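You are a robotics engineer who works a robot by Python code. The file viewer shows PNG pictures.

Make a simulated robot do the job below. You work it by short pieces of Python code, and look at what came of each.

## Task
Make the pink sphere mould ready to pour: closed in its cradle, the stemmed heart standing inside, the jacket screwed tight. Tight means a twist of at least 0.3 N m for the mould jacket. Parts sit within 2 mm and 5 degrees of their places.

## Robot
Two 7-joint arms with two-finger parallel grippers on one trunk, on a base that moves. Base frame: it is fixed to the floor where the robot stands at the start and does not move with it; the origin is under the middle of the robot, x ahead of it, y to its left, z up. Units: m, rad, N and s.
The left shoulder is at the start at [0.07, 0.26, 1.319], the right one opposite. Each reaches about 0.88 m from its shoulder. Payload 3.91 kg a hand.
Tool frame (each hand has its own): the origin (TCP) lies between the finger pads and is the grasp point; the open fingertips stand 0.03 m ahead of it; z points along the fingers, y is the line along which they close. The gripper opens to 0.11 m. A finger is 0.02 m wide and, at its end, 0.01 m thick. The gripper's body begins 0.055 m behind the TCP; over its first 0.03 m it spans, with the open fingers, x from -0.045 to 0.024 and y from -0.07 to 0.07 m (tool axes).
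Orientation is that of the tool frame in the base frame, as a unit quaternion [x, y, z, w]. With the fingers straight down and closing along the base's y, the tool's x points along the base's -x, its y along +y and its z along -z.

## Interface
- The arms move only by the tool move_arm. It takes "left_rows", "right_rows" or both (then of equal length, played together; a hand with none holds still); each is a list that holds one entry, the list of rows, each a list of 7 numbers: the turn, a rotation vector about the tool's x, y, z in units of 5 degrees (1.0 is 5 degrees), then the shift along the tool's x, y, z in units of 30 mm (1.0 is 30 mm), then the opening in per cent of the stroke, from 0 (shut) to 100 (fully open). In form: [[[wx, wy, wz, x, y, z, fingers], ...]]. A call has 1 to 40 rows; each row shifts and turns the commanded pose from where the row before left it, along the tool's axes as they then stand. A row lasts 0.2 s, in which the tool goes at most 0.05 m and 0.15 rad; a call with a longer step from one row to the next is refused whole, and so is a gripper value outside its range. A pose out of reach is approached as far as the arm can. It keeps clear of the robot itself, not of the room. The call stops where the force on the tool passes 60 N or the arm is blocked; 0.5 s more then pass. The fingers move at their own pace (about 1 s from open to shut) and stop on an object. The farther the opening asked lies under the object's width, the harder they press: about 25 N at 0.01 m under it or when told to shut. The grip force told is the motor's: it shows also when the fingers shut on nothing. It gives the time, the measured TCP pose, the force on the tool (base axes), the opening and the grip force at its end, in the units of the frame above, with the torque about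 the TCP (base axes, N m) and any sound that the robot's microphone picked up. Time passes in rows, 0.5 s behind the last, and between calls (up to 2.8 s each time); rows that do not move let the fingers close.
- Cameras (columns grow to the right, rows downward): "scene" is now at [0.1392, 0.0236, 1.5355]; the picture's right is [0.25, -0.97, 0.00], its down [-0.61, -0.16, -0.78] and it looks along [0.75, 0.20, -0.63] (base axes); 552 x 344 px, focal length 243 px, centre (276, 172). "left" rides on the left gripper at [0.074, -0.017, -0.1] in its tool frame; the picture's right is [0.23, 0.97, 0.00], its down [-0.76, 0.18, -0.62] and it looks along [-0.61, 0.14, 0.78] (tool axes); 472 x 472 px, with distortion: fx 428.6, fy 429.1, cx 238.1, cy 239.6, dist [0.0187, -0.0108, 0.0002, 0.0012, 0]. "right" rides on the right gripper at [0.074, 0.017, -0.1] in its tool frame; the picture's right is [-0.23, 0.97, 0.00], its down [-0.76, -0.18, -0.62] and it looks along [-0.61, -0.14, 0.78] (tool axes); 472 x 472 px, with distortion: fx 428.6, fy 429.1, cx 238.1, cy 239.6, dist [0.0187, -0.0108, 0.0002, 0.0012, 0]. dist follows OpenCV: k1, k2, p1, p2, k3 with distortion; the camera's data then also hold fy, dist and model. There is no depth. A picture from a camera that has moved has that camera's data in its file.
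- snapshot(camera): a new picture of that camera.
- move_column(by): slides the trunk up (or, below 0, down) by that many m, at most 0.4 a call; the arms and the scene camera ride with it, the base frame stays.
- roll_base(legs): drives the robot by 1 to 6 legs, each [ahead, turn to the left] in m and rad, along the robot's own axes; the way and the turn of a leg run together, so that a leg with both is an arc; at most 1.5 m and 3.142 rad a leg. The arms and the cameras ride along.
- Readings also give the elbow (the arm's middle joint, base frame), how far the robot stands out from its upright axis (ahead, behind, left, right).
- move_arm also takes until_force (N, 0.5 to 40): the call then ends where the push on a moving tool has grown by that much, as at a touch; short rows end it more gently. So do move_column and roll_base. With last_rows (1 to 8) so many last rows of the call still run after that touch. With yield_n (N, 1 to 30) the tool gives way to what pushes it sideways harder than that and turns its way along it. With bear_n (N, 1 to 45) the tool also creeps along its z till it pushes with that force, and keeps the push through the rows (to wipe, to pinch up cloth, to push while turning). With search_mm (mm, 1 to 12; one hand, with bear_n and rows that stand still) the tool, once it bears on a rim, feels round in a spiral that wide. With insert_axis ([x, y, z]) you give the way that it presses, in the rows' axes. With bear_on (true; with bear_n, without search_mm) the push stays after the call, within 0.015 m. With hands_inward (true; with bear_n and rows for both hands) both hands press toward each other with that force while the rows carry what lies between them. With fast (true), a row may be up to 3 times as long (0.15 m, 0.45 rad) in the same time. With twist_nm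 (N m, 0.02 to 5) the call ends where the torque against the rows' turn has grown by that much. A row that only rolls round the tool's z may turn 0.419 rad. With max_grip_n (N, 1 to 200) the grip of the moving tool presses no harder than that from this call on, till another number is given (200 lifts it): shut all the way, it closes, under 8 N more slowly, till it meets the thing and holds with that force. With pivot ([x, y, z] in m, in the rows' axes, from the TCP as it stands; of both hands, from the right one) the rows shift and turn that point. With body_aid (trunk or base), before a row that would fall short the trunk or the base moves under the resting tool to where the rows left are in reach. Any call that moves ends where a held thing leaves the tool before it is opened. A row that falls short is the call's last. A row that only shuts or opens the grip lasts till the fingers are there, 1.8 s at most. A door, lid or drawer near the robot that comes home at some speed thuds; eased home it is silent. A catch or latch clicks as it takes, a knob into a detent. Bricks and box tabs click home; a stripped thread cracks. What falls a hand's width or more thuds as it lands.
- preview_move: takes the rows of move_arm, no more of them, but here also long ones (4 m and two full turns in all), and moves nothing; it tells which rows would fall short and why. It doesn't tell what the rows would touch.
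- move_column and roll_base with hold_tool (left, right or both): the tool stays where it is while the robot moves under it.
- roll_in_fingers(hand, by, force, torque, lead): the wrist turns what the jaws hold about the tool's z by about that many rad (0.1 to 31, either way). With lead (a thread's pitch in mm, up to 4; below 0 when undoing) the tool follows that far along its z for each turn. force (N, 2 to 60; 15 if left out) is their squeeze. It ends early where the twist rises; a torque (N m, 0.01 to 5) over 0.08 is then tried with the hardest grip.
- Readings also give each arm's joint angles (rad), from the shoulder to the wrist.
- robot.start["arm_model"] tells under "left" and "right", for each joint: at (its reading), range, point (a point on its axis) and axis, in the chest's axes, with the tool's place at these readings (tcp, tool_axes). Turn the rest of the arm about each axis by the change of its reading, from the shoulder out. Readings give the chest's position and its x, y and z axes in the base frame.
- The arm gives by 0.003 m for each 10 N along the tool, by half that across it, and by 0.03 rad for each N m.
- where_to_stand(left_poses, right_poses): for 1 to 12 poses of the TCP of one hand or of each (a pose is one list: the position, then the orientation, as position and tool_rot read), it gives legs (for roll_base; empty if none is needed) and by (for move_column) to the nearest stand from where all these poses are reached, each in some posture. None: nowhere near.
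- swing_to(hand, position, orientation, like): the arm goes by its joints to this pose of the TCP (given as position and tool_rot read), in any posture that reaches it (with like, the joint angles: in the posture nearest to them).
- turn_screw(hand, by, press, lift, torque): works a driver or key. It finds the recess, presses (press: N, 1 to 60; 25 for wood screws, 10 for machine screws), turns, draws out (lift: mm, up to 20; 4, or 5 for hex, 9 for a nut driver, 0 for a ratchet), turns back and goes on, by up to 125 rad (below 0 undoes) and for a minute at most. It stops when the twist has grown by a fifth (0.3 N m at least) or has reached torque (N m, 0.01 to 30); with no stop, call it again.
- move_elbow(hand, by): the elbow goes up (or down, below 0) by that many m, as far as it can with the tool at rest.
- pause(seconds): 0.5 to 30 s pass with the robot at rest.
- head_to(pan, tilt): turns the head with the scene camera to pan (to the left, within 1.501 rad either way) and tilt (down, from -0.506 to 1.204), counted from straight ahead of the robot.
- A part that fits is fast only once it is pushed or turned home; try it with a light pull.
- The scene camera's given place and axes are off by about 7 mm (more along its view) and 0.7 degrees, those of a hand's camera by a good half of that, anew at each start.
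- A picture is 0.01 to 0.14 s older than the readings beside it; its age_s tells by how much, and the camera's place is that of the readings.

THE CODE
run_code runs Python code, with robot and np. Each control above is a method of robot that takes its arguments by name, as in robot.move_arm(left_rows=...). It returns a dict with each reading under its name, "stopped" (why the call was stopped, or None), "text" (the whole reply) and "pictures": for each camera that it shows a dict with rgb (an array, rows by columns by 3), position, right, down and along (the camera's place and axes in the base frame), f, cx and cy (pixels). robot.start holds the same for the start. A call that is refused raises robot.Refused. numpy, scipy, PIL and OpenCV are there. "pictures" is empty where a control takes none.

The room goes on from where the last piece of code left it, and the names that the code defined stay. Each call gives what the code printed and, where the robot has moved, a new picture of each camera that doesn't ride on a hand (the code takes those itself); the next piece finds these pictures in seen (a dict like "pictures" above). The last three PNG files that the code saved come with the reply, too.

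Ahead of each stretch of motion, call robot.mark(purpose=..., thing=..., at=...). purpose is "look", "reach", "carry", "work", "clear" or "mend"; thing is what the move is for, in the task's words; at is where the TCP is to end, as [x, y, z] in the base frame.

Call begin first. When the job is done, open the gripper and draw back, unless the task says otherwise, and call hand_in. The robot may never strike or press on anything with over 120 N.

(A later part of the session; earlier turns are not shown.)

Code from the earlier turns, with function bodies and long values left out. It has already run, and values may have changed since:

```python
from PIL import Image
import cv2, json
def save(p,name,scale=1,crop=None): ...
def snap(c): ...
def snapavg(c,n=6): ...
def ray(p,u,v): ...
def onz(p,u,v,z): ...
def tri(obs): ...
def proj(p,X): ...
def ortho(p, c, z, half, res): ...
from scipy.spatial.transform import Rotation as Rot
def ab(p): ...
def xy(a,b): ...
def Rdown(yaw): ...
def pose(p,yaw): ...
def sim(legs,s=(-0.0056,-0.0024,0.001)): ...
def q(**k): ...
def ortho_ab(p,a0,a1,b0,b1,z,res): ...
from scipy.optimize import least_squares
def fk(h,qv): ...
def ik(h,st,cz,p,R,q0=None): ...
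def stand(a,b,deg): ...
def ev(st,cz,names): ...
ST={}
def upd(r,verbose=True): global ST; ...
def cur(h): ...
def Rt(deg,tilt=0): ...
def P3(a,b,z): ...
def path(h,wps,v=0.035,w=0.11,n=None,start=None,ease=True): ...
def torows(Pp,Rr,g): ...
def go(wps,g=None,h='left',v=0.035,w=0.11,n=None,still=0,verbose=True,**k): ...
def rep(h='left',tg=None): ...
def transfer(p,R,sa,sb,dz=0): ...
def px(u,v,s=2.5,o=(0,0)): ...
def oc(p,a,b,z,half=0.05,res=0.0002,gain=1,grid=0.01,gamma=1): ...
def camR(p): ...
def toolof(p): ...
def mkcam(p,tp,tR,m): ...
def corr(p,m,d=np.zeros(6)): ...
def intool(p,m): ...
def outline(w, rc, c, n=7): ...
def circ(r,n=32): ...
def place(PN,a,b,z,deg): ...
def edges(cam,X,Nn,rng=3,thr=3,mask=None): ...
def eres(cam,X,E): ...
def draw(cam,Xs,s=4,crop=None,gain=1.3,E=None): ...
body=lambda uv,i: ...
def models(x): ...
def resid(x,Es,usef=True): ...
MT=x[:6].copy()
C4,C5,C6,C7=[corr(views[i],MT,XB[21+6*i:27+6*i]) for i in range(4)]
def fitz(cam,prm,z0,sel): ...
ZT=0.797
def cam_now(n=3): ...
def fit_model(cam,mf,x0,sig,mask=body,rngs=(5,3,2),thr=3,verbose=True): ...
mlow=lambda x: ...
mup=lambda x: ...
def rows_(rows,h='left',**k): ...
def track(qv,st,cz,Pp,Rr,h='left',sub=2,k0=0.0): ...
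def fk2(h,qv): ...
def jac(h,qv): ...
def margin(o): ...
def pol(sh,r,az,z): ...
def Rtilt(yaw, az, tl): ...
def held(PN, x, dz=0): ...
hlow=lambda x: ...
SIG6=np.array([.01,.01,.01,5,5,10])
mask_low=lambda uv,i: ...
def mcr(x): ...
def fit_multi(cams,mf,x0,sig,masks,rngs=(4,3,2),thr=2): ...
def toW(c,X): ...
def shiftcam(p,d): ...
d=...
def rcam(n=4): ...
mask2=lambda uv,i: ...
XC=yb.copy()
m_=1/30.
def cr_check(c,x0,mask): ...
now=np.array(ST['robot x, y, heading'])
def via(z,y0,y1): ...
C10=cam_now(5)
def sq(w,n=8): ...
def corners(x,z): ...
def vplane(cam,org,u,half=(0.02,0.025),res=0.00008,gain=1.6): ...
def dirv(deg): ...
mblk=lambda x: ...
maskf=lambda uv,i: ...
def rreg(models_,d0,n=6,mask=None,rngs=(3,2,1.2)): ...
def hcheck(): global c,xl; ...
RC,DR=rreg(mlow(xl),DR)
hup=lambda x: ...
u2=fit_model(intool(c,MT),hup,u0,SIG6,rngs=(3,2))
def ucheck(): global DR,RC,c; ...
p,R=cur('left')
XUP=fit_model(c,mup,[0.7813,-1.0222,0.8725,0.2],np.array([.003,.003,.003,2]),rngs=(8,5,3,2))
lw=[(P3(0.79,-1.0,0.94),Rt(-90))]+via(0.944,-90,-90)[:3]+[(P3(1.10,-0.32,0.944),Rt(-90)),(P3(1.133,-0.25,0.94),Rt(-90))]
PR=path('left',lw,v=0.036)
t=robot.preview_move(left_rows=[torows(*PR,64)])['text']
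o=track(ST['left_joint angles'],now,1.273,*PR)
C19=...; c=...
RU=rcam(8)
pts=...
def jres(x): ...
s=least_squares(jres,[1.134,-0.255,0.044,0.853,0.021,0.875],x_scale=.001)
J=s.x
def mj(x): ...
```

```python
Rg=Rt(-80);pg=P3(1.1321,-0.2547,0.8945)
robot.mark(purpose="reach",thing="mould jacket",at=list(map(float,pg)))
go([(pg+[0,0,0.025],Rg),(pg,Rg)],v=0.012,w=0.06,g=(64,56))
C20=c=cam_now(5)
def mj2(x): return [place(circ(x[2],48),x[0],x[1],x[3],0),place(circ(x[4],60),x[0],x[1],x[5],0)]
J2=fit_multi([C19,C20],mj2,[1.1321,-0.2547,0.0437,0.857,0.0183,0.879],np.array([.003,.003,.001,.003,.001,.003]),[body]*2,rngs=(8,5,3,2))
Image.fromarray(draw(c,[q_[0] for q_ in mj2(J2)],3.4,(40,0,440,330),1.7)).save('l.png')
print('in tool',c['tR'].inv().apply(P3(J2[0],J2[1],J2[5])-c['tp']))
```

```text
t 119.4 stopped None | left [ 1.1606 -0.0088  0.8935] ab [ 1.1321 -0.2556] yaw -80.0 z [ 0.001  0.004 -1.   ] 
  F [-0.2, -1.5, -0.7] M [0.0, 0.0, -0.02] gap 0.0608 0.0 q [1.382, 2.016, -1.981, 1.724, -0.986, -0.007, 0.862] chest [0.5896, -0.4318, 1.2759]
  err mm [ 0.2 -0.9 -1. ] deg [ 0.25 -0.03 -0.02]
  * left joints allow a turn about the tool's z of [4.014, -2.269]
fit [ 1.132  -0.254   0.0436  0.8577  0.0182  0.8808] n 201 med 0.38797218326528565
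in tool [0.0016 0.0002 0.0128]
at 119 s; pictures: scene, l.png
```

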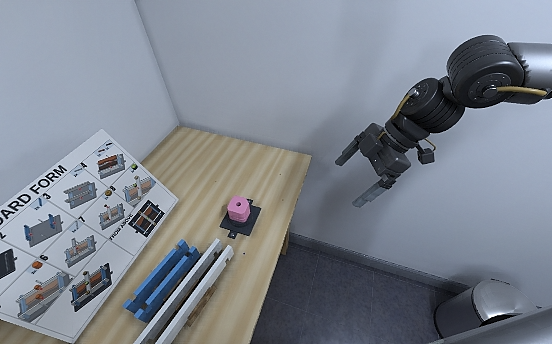

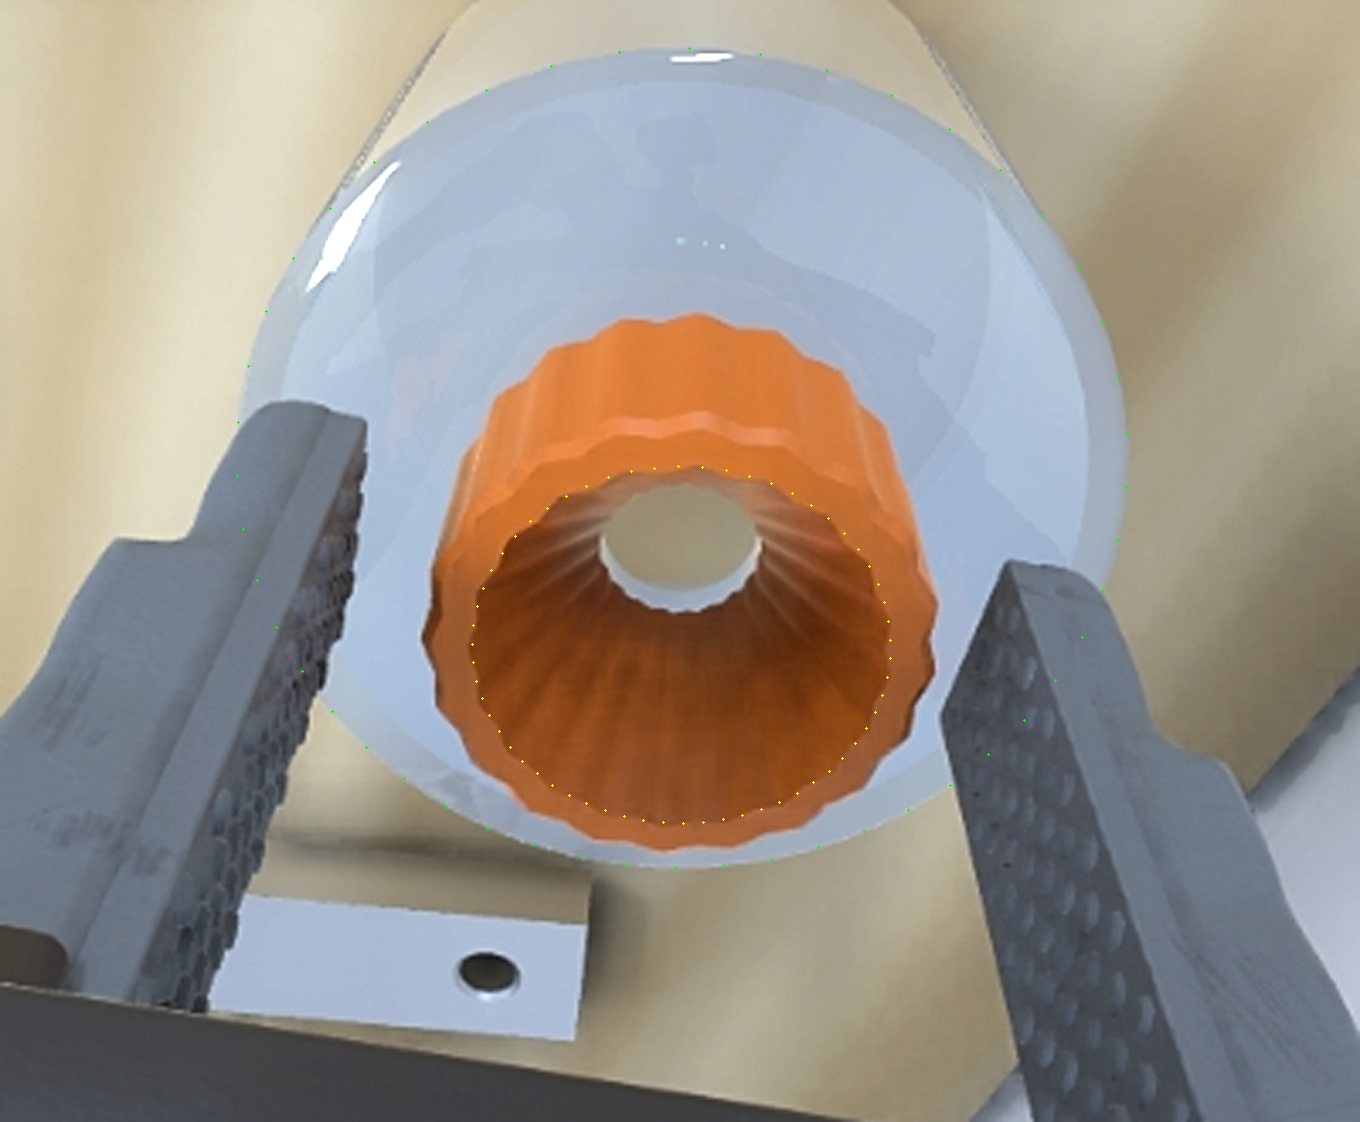

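```python
rows_([[0,0,0,1.4*m_,0,0,52],[0,0,0,0,0,0,0]])
def hj(x): return [held(circ(J2[2],48),np.r_[x,0],J2[3]-J2[5]),held(circ(J2[4],60),np.r_[x,0])]
SIG5=np.array([.003,.003,.003,2,2])
C21=c=cam_now(4);j0=fit_model(intool(c,MT),hj,[0.0003,0,0.0128,0,0],SIG5,rngs=(8,5,3,2))
p,R=cur('left')
for dz,z in [(0.06,0.995),(0.08,1.0),(0.10,1.0)]:
    lw=[(P3(1.10,-0.31,z),Rt(-78)),(P3(1.02,-0.47,z),Rt(-74)),(P3(0.935,-0.68,z),Rt(-70)),(P3(0.83,-0.90,z),Rt(-66)),(P3(0.781,-1.0225,0.99),Rt(-64)),(P3(0.781,-1.0225,0.912),Rt(-64))]
    PR=path('left',lw,v=0.035,start=(p+[0,0,dz],R));o=track(ST['left_joint angles'],now,1.274+dz,*PR)
    print(dz,margin(o).round(2),o[:,7].max().round(3),o[-1].round(2),min(np.linalg.norm(ab(x)-[1.057,-0.605]) for x in PR[0]))
```

```text
t 120.6 stopped None | left [ 1.1596 -0.0074  0.8937] ab [ 1.1315 -0.2541] yaw -80.0 z [ 0.001  0.004 -1.   ] 
  F [-0.7, 0.2, 0.4] M [0.02, 0.01, 0.0] gap 0.0431 25.1 q [1.379, 2.019, -1.983, 1.726, -0.983, -0.007, 0.859] chest [0.5897, -0.4317, 1.2759]
  * left joints allow a turn about the tool's z of [4.014, -2.269]
fit [ 0.0006  0.0002  0.0125  0.037  -0.1918] n 104 med 0.1973907356057357
0.06 [1.47 0.23 0.65 0.04 0.   1.72 0.07] 0.0 [ 1.37 -0.17 -1.85  0.86 -1.26  0.    2.51  0.  ] 0.08529418379218133
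0.08 [1.48 0.21 0.63 0.08 0.07 1.67 0.09] 0.0 [ 1.34 -0.19 -1.91  0.81 -1.2   0.04  2.5   0.  ] 0.08520496249787429
0.1 [1.49 0.18 0.57 0.12 0.15 1.61 0.11] 0.0 [ 1.32 -0.22 -1.99  0.76 -1.14  0.09  2.5   0.  ] 0.08527216410969288
at 121 s; pictures: scene
```

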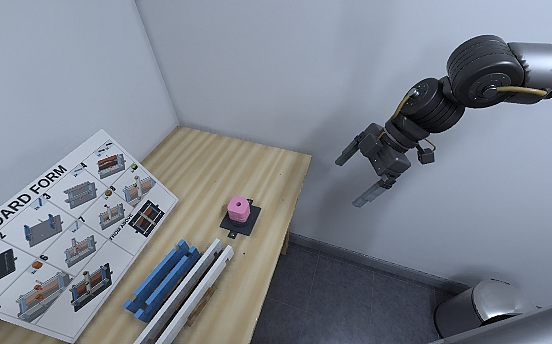

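```python
robot.mark(purpose="carry",thing="mould jacket",at=list(map(float,P3(0.781,-1.0225,0.92))))
go([(p+[0,0,0.02],R)],v=0.008)
c=cam_now(3);j1=fit_model(intool(c,MT),hj,j0,SIG5,rngs=(8,5,3,2))
if ST['left_finger_gap']>0.04 and np.linalg.norm(j1[:3]-j0[:3])<0.0015:
    upd(robot.move_column(by=0.08),False);rep()
    z=1.0
    lw=[(P3(1.10,-0.31,z),Rt(-82)),(P3(1.02,-0.47,z),Rt(-84)),(P3(0.935,-0.68,z),Rt(-84)),(P3(0.83,-0.90,z),Rt(-82)),(P3(0.781,-1.0225,0.988),Rt(-80))]
    t=robot.preview_move(left_rows=[torows(*path('left',lw,v=0.033),0)])['text'];print(t)
    if t.startswith('every') and ST['left_finger_gap']>0.04: go(lw,v=0.033)
C22=c=cam_now(6);j2=fit_model(intool(c,MT),hj,j1,SIG5,rngs=(8,5,3,2))
Image.fromarray(draw(c,[q_[0] for q_ in mup(XUP)+mcr(XC)[:1]],3.4,(40,0,440,330),1.7)).save('l.png')
R22=snapavg('right',6);Image.fromarray(draw(R22,[],5,(70,10,270,240),1.2)[::-1,::-1]).save('r.png')
```

```text
t 121.8 stopped None | left [ 1.1611 -0.0081  0.9131] ab [ 1.1328 -0.2551] yaw -80.0 z [ 0.001  0.004 -1.   ] 
  F [-0.4, -0.3, -1.4] M [0.0, 0.01, 0.01] gap 0.0431 24.7 q [1.351, 2.042, -1.897, 1.751, -1.04, 0.005, 0.866] chest [0.5897, -0.4317, 1.2759]
  err mm [ 1.5 -0.7 -0.6] deg [0. 0. 0.]
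  * left joints allow a turn about the tool's z of [4.014, -2.269]
fit [ 0.0006  0.0002  0.0125  0.0475 -0.1724] n 102 med 0.19476663662934987
t 123.4 stopped None | left [ 1.1606 -0.0089  0.9934] ab [ 1.1321 -0.2557] yaw -80.0 z [ 0.001  0.004 -1.   ] 
  F [-0.6, -0.3, -1.0] M [0.02, -0.03, 0.01] gap 0.0431 25.2 q [1.368, 2.044, -1.904, 1.752, -1.051, -0.002, 0.864] chest [0.5895, -0.4316, 1.357]
every row is in reach
t 129.3 stopped None | left [ 0.9824 -0.8316  0.9879] ab [ 0.7829 -1.0217] yaw -80.0 z [ 0.008 -0.003 -1.   ] 
  F [-0.4, -0.1, -0.4] M [0.01, 0.0, -0.03] gap 0.0431 24.8 q [1.529, -0.129, -1.941, 1.086, -1.227, 0.122, 2.416] chest [0.5902, -0.432, 1.3553]
  err mm [ 1.6  1.2 -0.1] deg [-0.16 -0.44 -0.02]
  * left joints allow a turn about the tool's z of [5.76, -0.698]
fit [ 0.0005  0.0002  0.0127  0.0535 -0.0733] n 103 med 0.2572444597768915
at 129 s; pictures: scene, l.png, r.png
```

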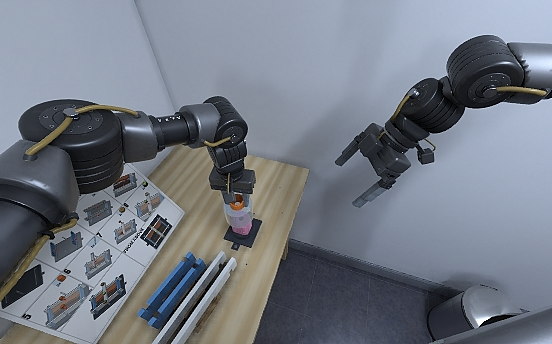

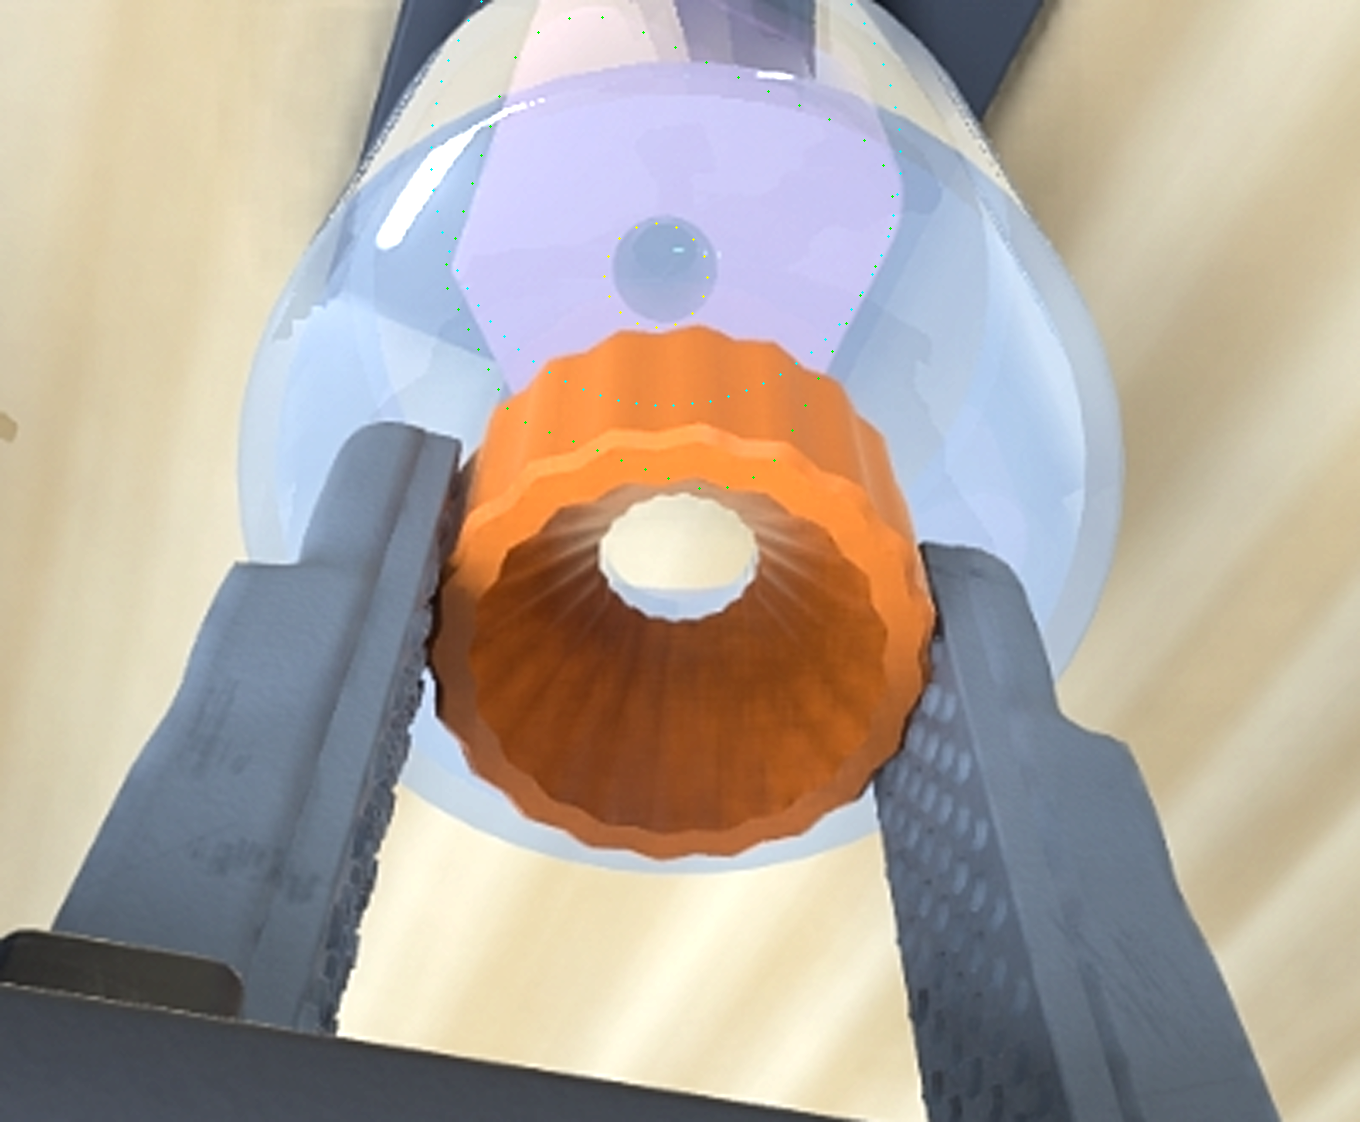

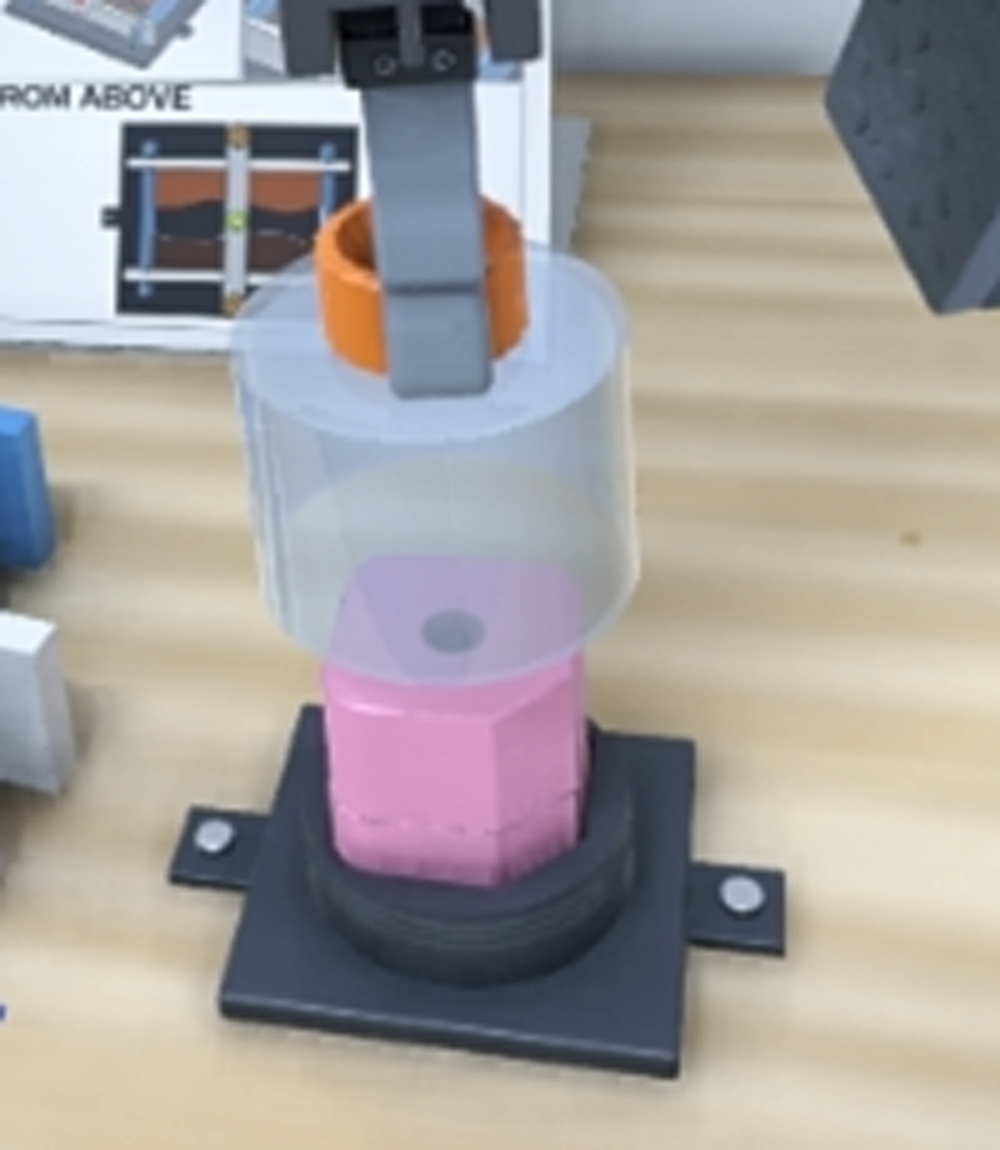

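```python
JH=J2[5]-ZT
neck=np.array([(0,990),(235,560),(300,560),(365,415),(465,430),(500,395),(550,350),(620,322),(700,316),(785,338),(845,375),(890,430),(925,535),(1000,545),(1100,735),(1300,1122),(0,1122)],np.float32)/3.4+np.float32([40,0])
maskj=lambda uv,i: cv2.pointPolygonTest(neck,(float(uv[0]),float(uv[1])),True)<-3
def jcheck(show=True):
    global c,xm,jj
    c=cam_now(6);jj=fit_model(intool(c,MT),hj,j2,SIG5,rngs=(6,4,3,2))
    xm=fit_model(c,mup,[0.7812,-1.0222,0.873,0.2],np.array([.003,.003,.001,1]),mask=maskj,rngs=(6,4,2,1.5),thr=2)
    Rj=Rot.from_rotvec(np.radians([jj[3],jj[4],0]))
    tp_=toW(c,jj[:3]);bt=toW(c,jj[:3]+Rj.apply([0,0,JH]))
    print('jacket top',ab(tp_),tp_[2].round(4),'bottom',ab(bt),bt[2].round(4),'mould-bottom mm',(xm[:2]-ab(bt))*1000,'in tool',c['tR'].inv().apply(np.r_[xy(*(xm[:2]-ab(bt))),0])*1000)
    if show:
        Image.fromarray(draw(c,[q_[0] for q_ in mup(xm)],3,(40,0,440,330),1.5)).save('l.png')
        Image.fromarray(draw(snapavg('right',6),[],7,(105,65,255,225),1.2)[::-1,::-1]).save('r.png')
    return (xm[:2]-ab(bt))
e=jcheck()
if np.linalg.norm(e)<0.0035:
    upd(robot.move_column(by=-0.055),False);rep()
    e=jcheck()
```

```text
fit [ 0.0005  0.0002  0.0127  0.0758 -0.0739] n 104 med 0.2792558592690996
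fit [ 0.7811 -1.0216  0.8731  0.2273] n 41 med 0.11287944868584823
jacket top [ 0.783  -1.0212] 0.9752 bottom [ 0.7835 -1.0217] 0.8915 mould-bottom mm [-2.4693  0.09  ] in tool [ 0.5165 -2.4163 -0.0176]
t 130.6 stopped None | left [ 0.9832 -0.8319  0.935 ] ab [ 0.7836 -1.0221] yaw -80.0 z [ 0.007 -0.004 -1.   ] 
  F [1.0, -0.5, -1.7] M [0.04, -0.03, 0.01] gap 0.0431 24.5 q [1.534, -0.129, -1.946, 1.091, -1.222, 0.127, 2.423] chest [0.59, -0.4316, 1.3005]
fit [ 0.0005  0.0002  0.0127  0.1542 -0.0732] n 102 med 0.27920132387615354
fit [ 0.7814 -1.0228  0.8737  0.2883] n 22 med 0.1463051775921517
jacket top [ 0.7837 -1.0217] 0.9223 bottom [ 0.784  -1.0223] 0.8386 mould-bottom mm [-2.5501 -0.4722] in tool [-0.0203 -2.5934 -0.0114]
at 131 s; pictures: scene, l.png, r.png
```

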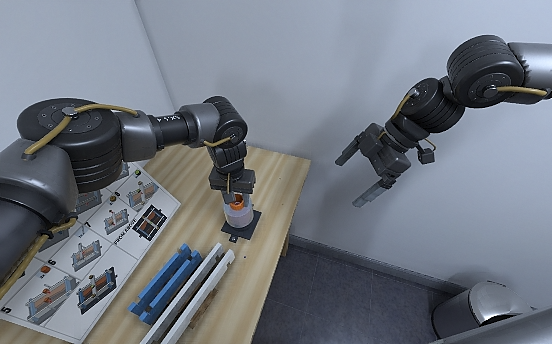

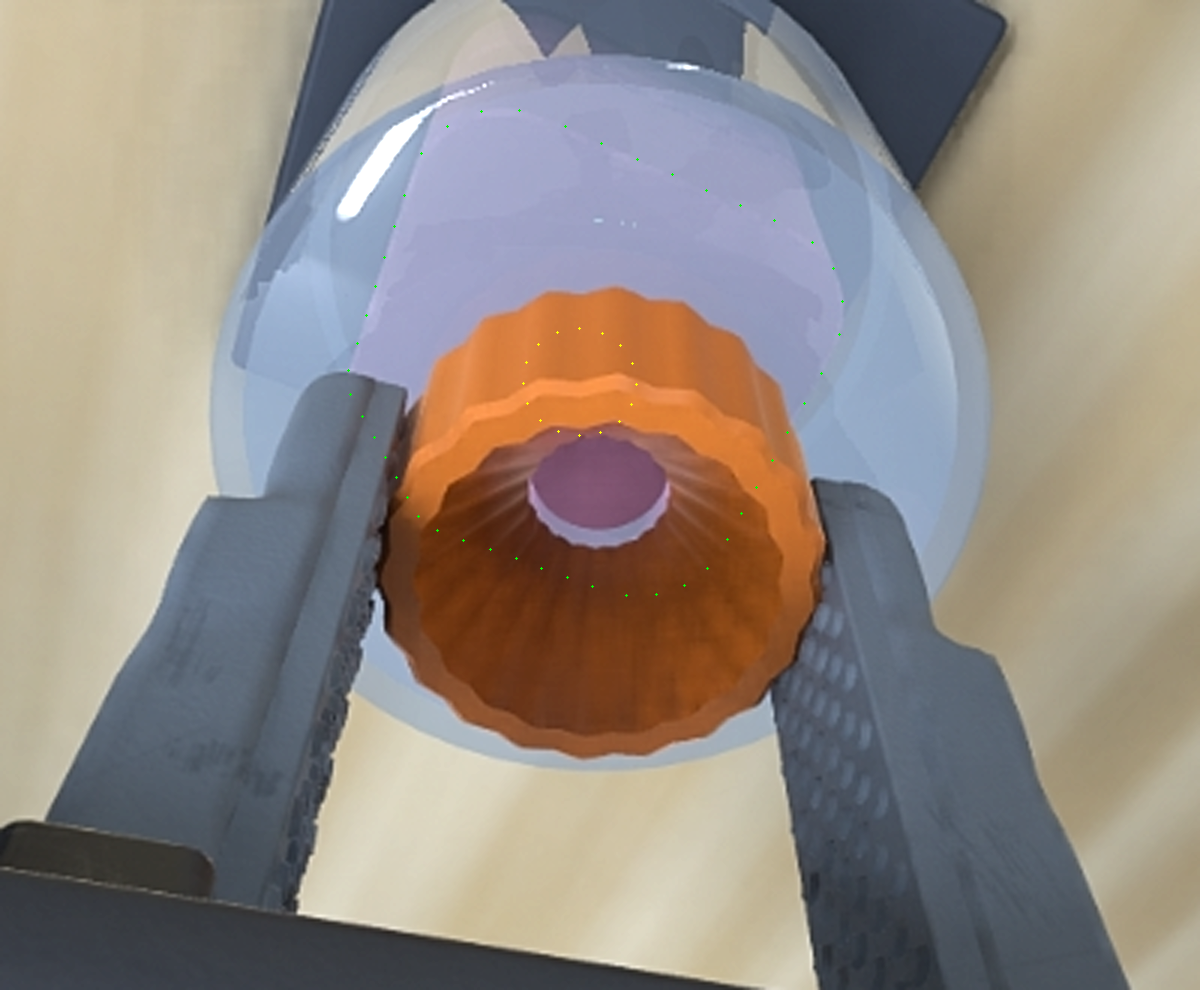

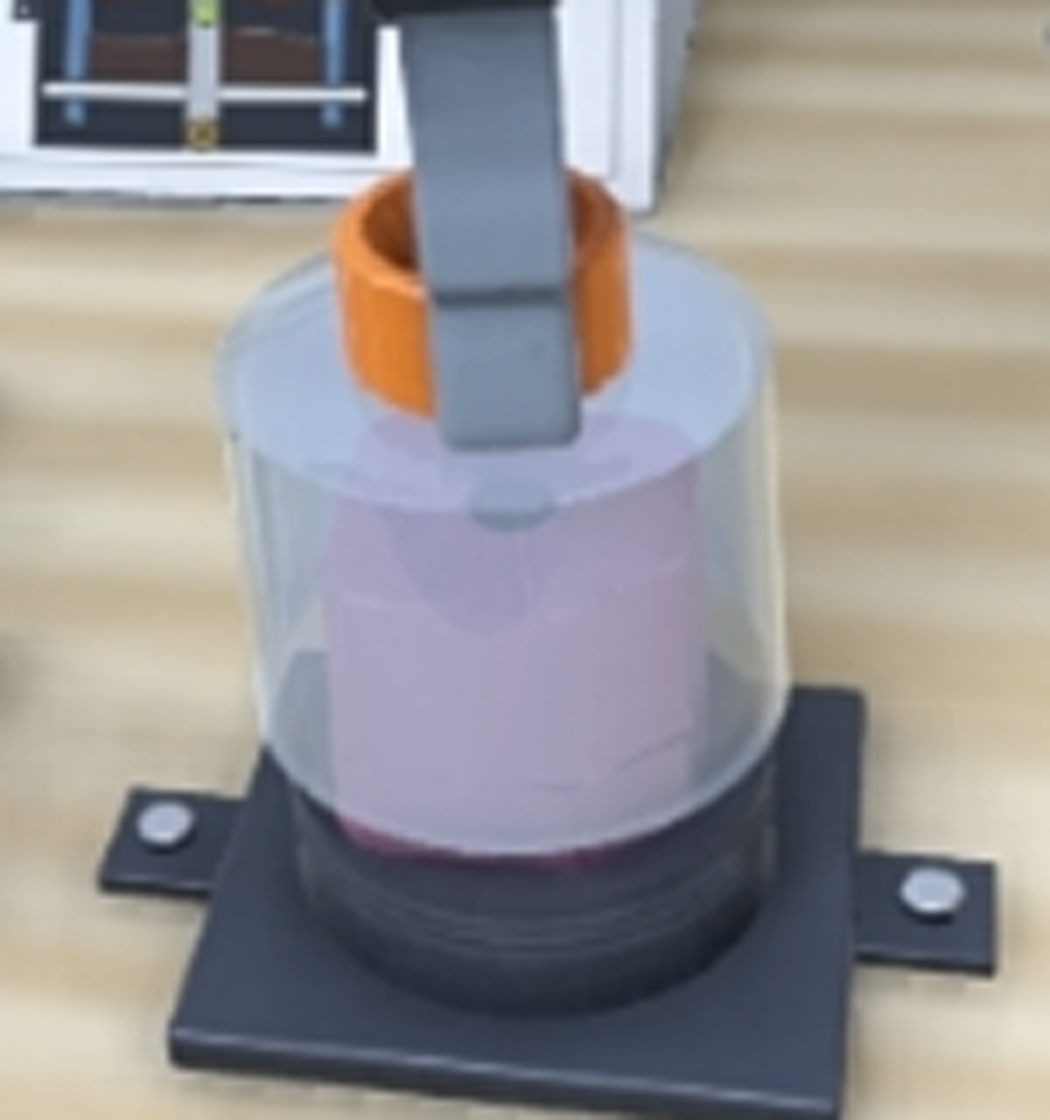

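```python
rows_([[0,0,0,0.2*m_,-1.6*m_,2*m_,0],[0,0,0,0,-1.2*m_,3.5*m_,0],[0,0,0,0,0,3*m_,0]])
e=jcheck()
```

```text
t 131.6 stopped None | left [ 0.9802 -0.8324  0.9257] ab [ 0.7806 -1.022 ] yaw -80.0 z [ 0.007 -0.004 -1.   ] 
  F [0.4, 1.0, -1.2] M [-0.01, -0.02, 0.04] gap 0.0431 25.1 q [1.517, -0.138, -1.955, 1.07, -1.211, 0.12, 2.414] chest [0.59, -0.4321, 1.3005]
  * left joints allow a turn about the tool's z of [5.76, -0.698]
fit [ 0.0005  0.0002  0.0127  0.1305 -0.0719] n 101 med 0.276654207537261
fit [ 0.7806 -1.0229  0.8729  0.4084] n 18 med 0.06566702450479858
jacket top [ 0.7807 -1.0215] 0.913 bottom [ 0.781  -1.0221] 0.8293 mould-bottom mm [-0.3549 -0.7998] in tool [-0.7256 -0.489   0.0026]
at 132 s; pictures: scene, l.png, r.png
```

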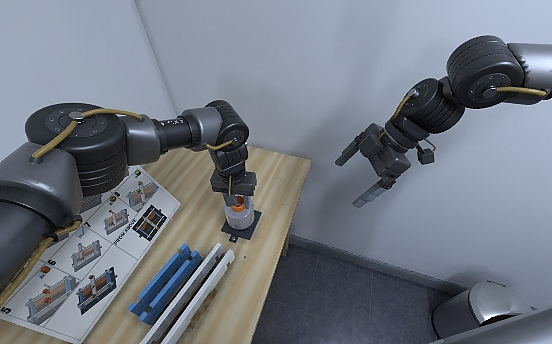

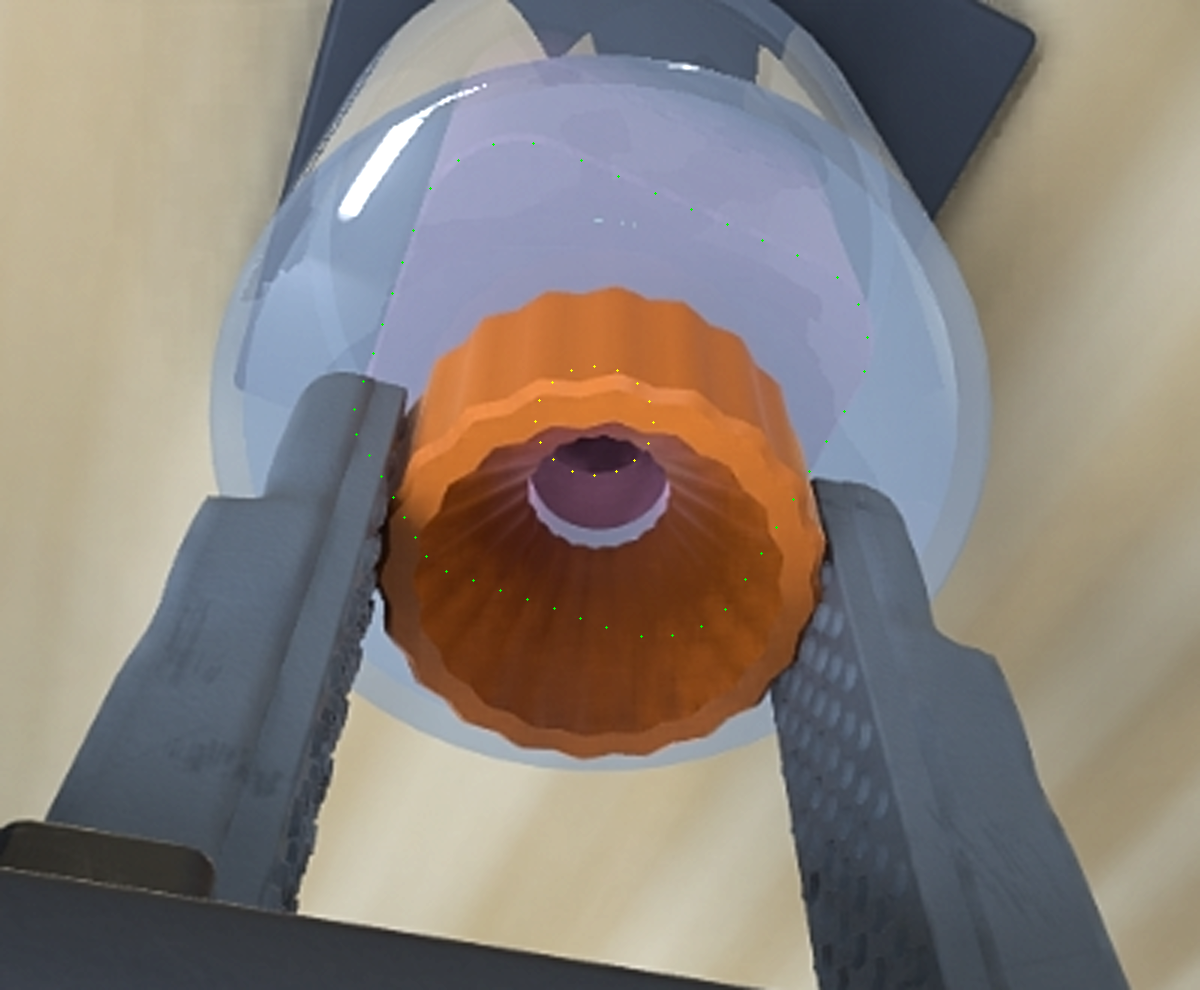

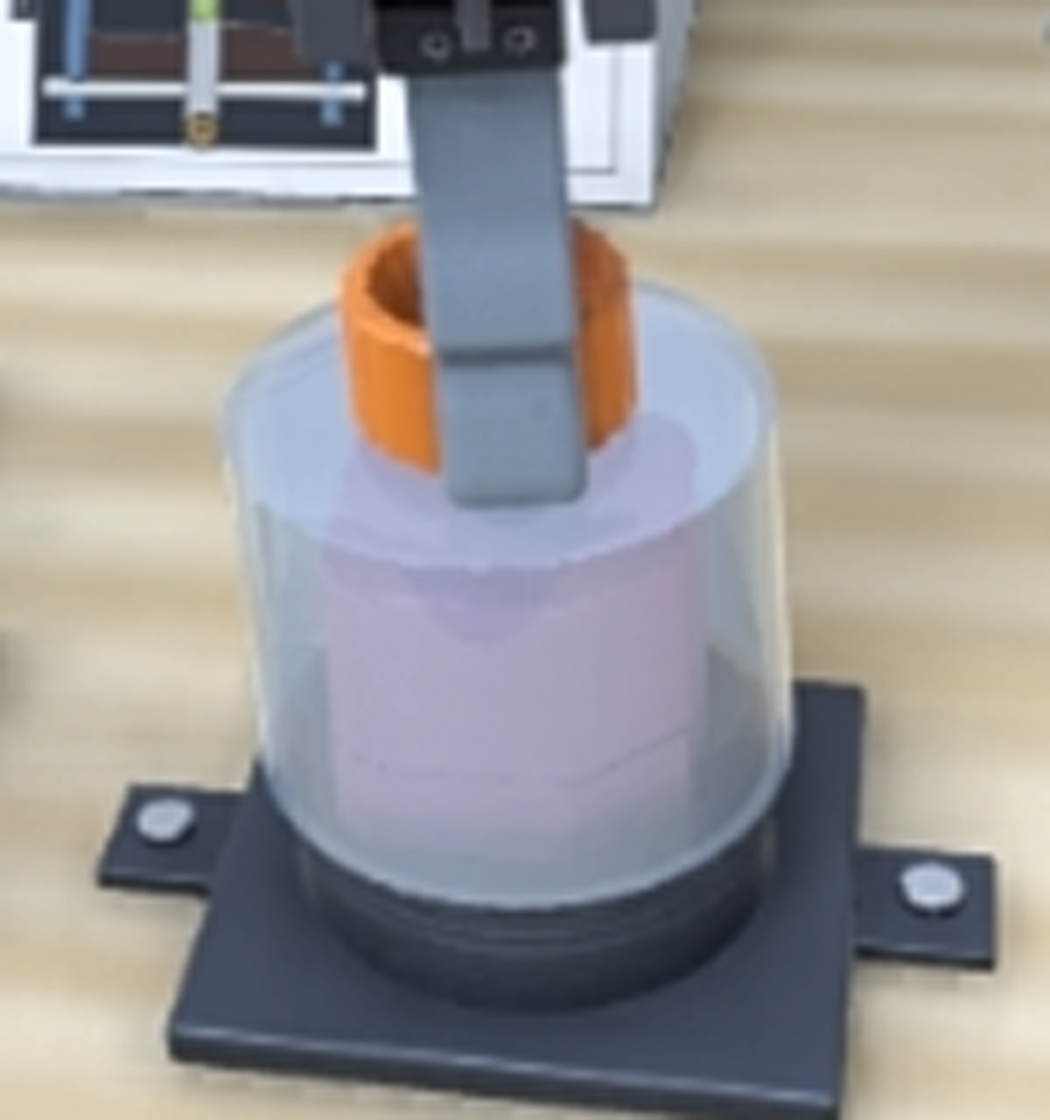

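```python
rows_([[0,0,0,-0.2*m_,0,1*m_,0]]+[[0,0,0,0,0,1*m_,0]]*15,until_force=7)
e=jcheck()
```

```text
t 133.9 stopped stopped in row 9 (left hand): the force on the tool changed by as much as was asked; the commanded pose now lies on the row's line, as far along as the tool got | left [ 0.9811 -0.8324  0.9211] ab [ 0.7814 -1.0222] yaw -79.9 z [ 0.008 -0.003 -1.   ] 
  F [1.4, -1.7, 0.6] M [0.07, 0.01, 0.05] gap 0.0431 24.3 q [1.506, -0.141, -1.958, 1.056, -1.208, 0.117, 2.407] chest [0.5903, -0.4321, 1.3005]
  * left joints allow a turn about the tool's z of [5.76, -0.698]
  * stopped in row 9 (left hand) the force on the tool changed by as much as was asked; the commanded pose now lies on the row's line, as far along as the tool got
fit [0.0002 0.0002 0.0129 0.3714 0.4985] n 102 med 0.240289383132174
fit [ 0.781  -1.0223  0.8736  0.3328] n 22 med 0.07057173232125724
jacket top [ 0.7817 -1.0219] 0.9082 bottom [ 0.7816 -1.0217] 0.8244 mould-bottom mm [-0.6068 -0.5918] in tool [-0.4757 -0.7015 -0.0017]
at 134 s; pictures: scene, l.png, r.png
```

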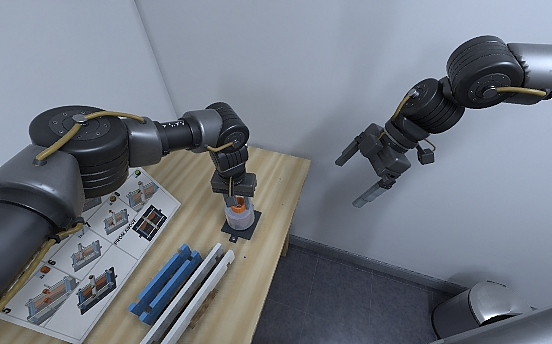

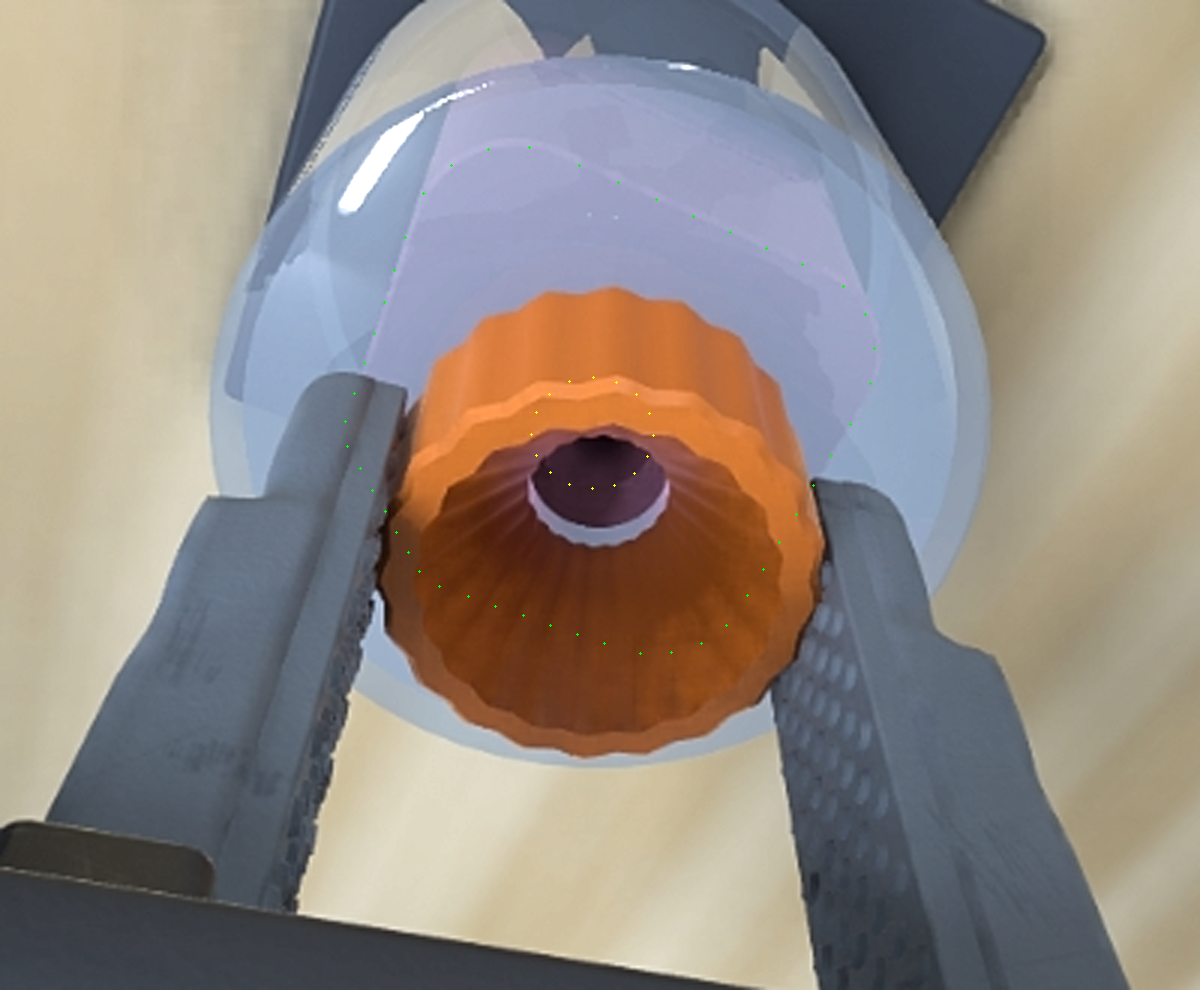

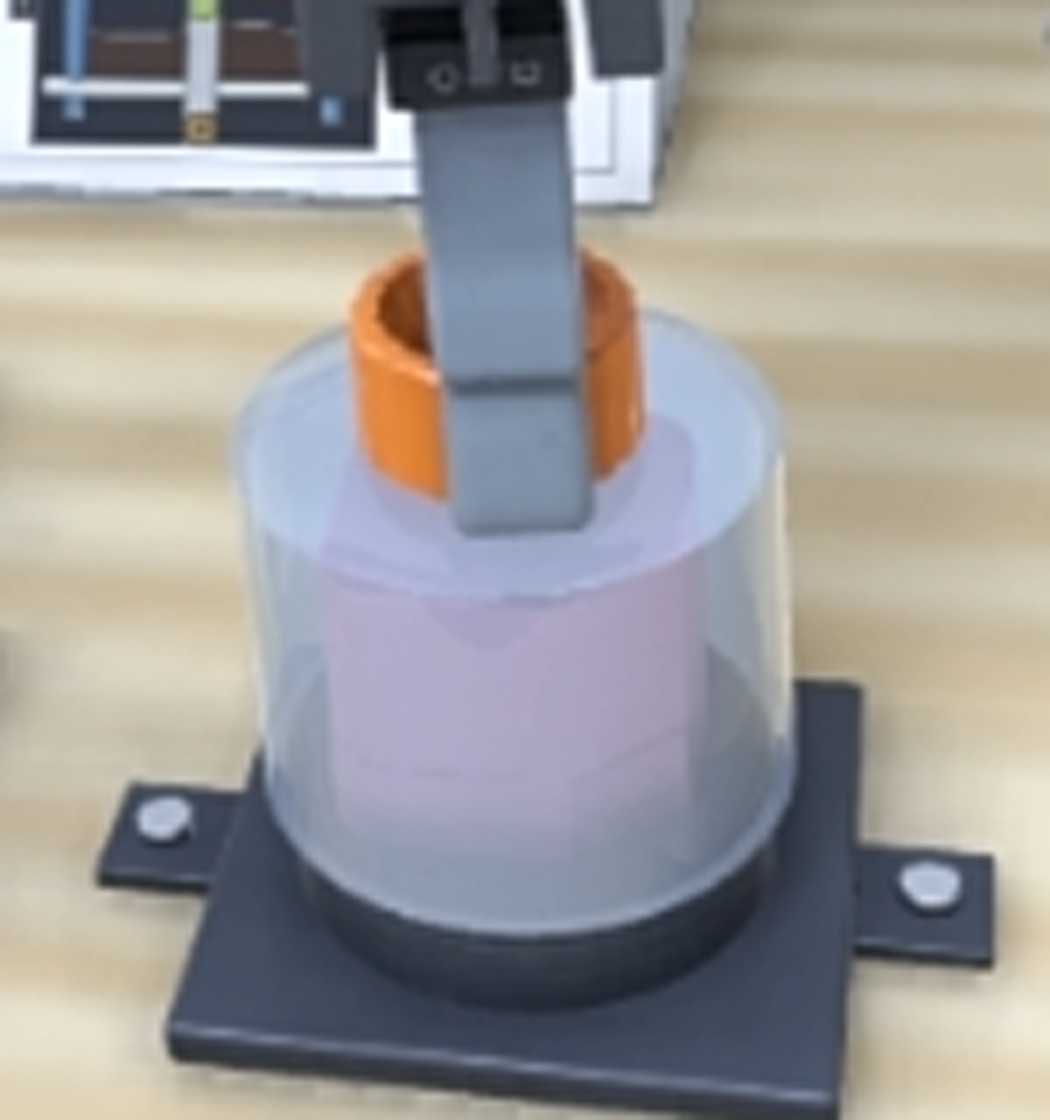

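```python
p0_,R0_=cur('left')
robot.mark(purpose="work",thing="mould jacket",at=list(map(float,p0_-[0,0,0.008])))
def stroke(total,step,pitch,g):
    n=int(np.ceil(abs(total)/step));wt=np.ones(n+1);wt[0]=wt[-1]=0.5;a=wt/wt.sum()*total
    return [[0,0,x/np.radians(5),0,0,pitch*x/(2*np.pi)*m_,g] for x in a]
rows=stroke(5.2,0.22,3.0,0)
t=robot.preview_move(left_rows=[[list(map(float,x)) for x in rows]])['text'];print(t)
if t.startswith('every'):
    rows_(rows,bear_n=4,twist_nm=0.25)
    e=jcheck()
```

```text
every row is in reach
t 139.4 stopped None | left [ 0.9829 -0.8319  0.9184] ab [ 0.7833 -1.0221] yaw -17.9 z [ 0.006  0.004 -1.   ] 
  F [3.6, 2.1, 0.6] M [0.06, -0.12, 0.08] gap 0.0431 24.6 q [1.751, -0.302, -2.585, 1.229, -0.571, 0.466, -2.337] chest [0.5905, -0.4317, 1.3005]
  * left joints allow a turn about the tool's z of [0.524, -5.934]
fit [0.0003 0.0002 0.0128 0.2001 0.3489] n 102 med 0.18568011098123485
fit [ 0.7827 -1.022   0.874  -0.0296] n 24 med 0.07549068408037274
jacket top [ 0.7831 -1.0217] 0.9056 bottom [ 0.7831 -1.0217] 0.8219 mould-bottom mm [-0.4922 -0.3197] in tool [ 0.37   -0.4555 -0.0041]
at 139 s; pictures: scene, l.png, r.png
```

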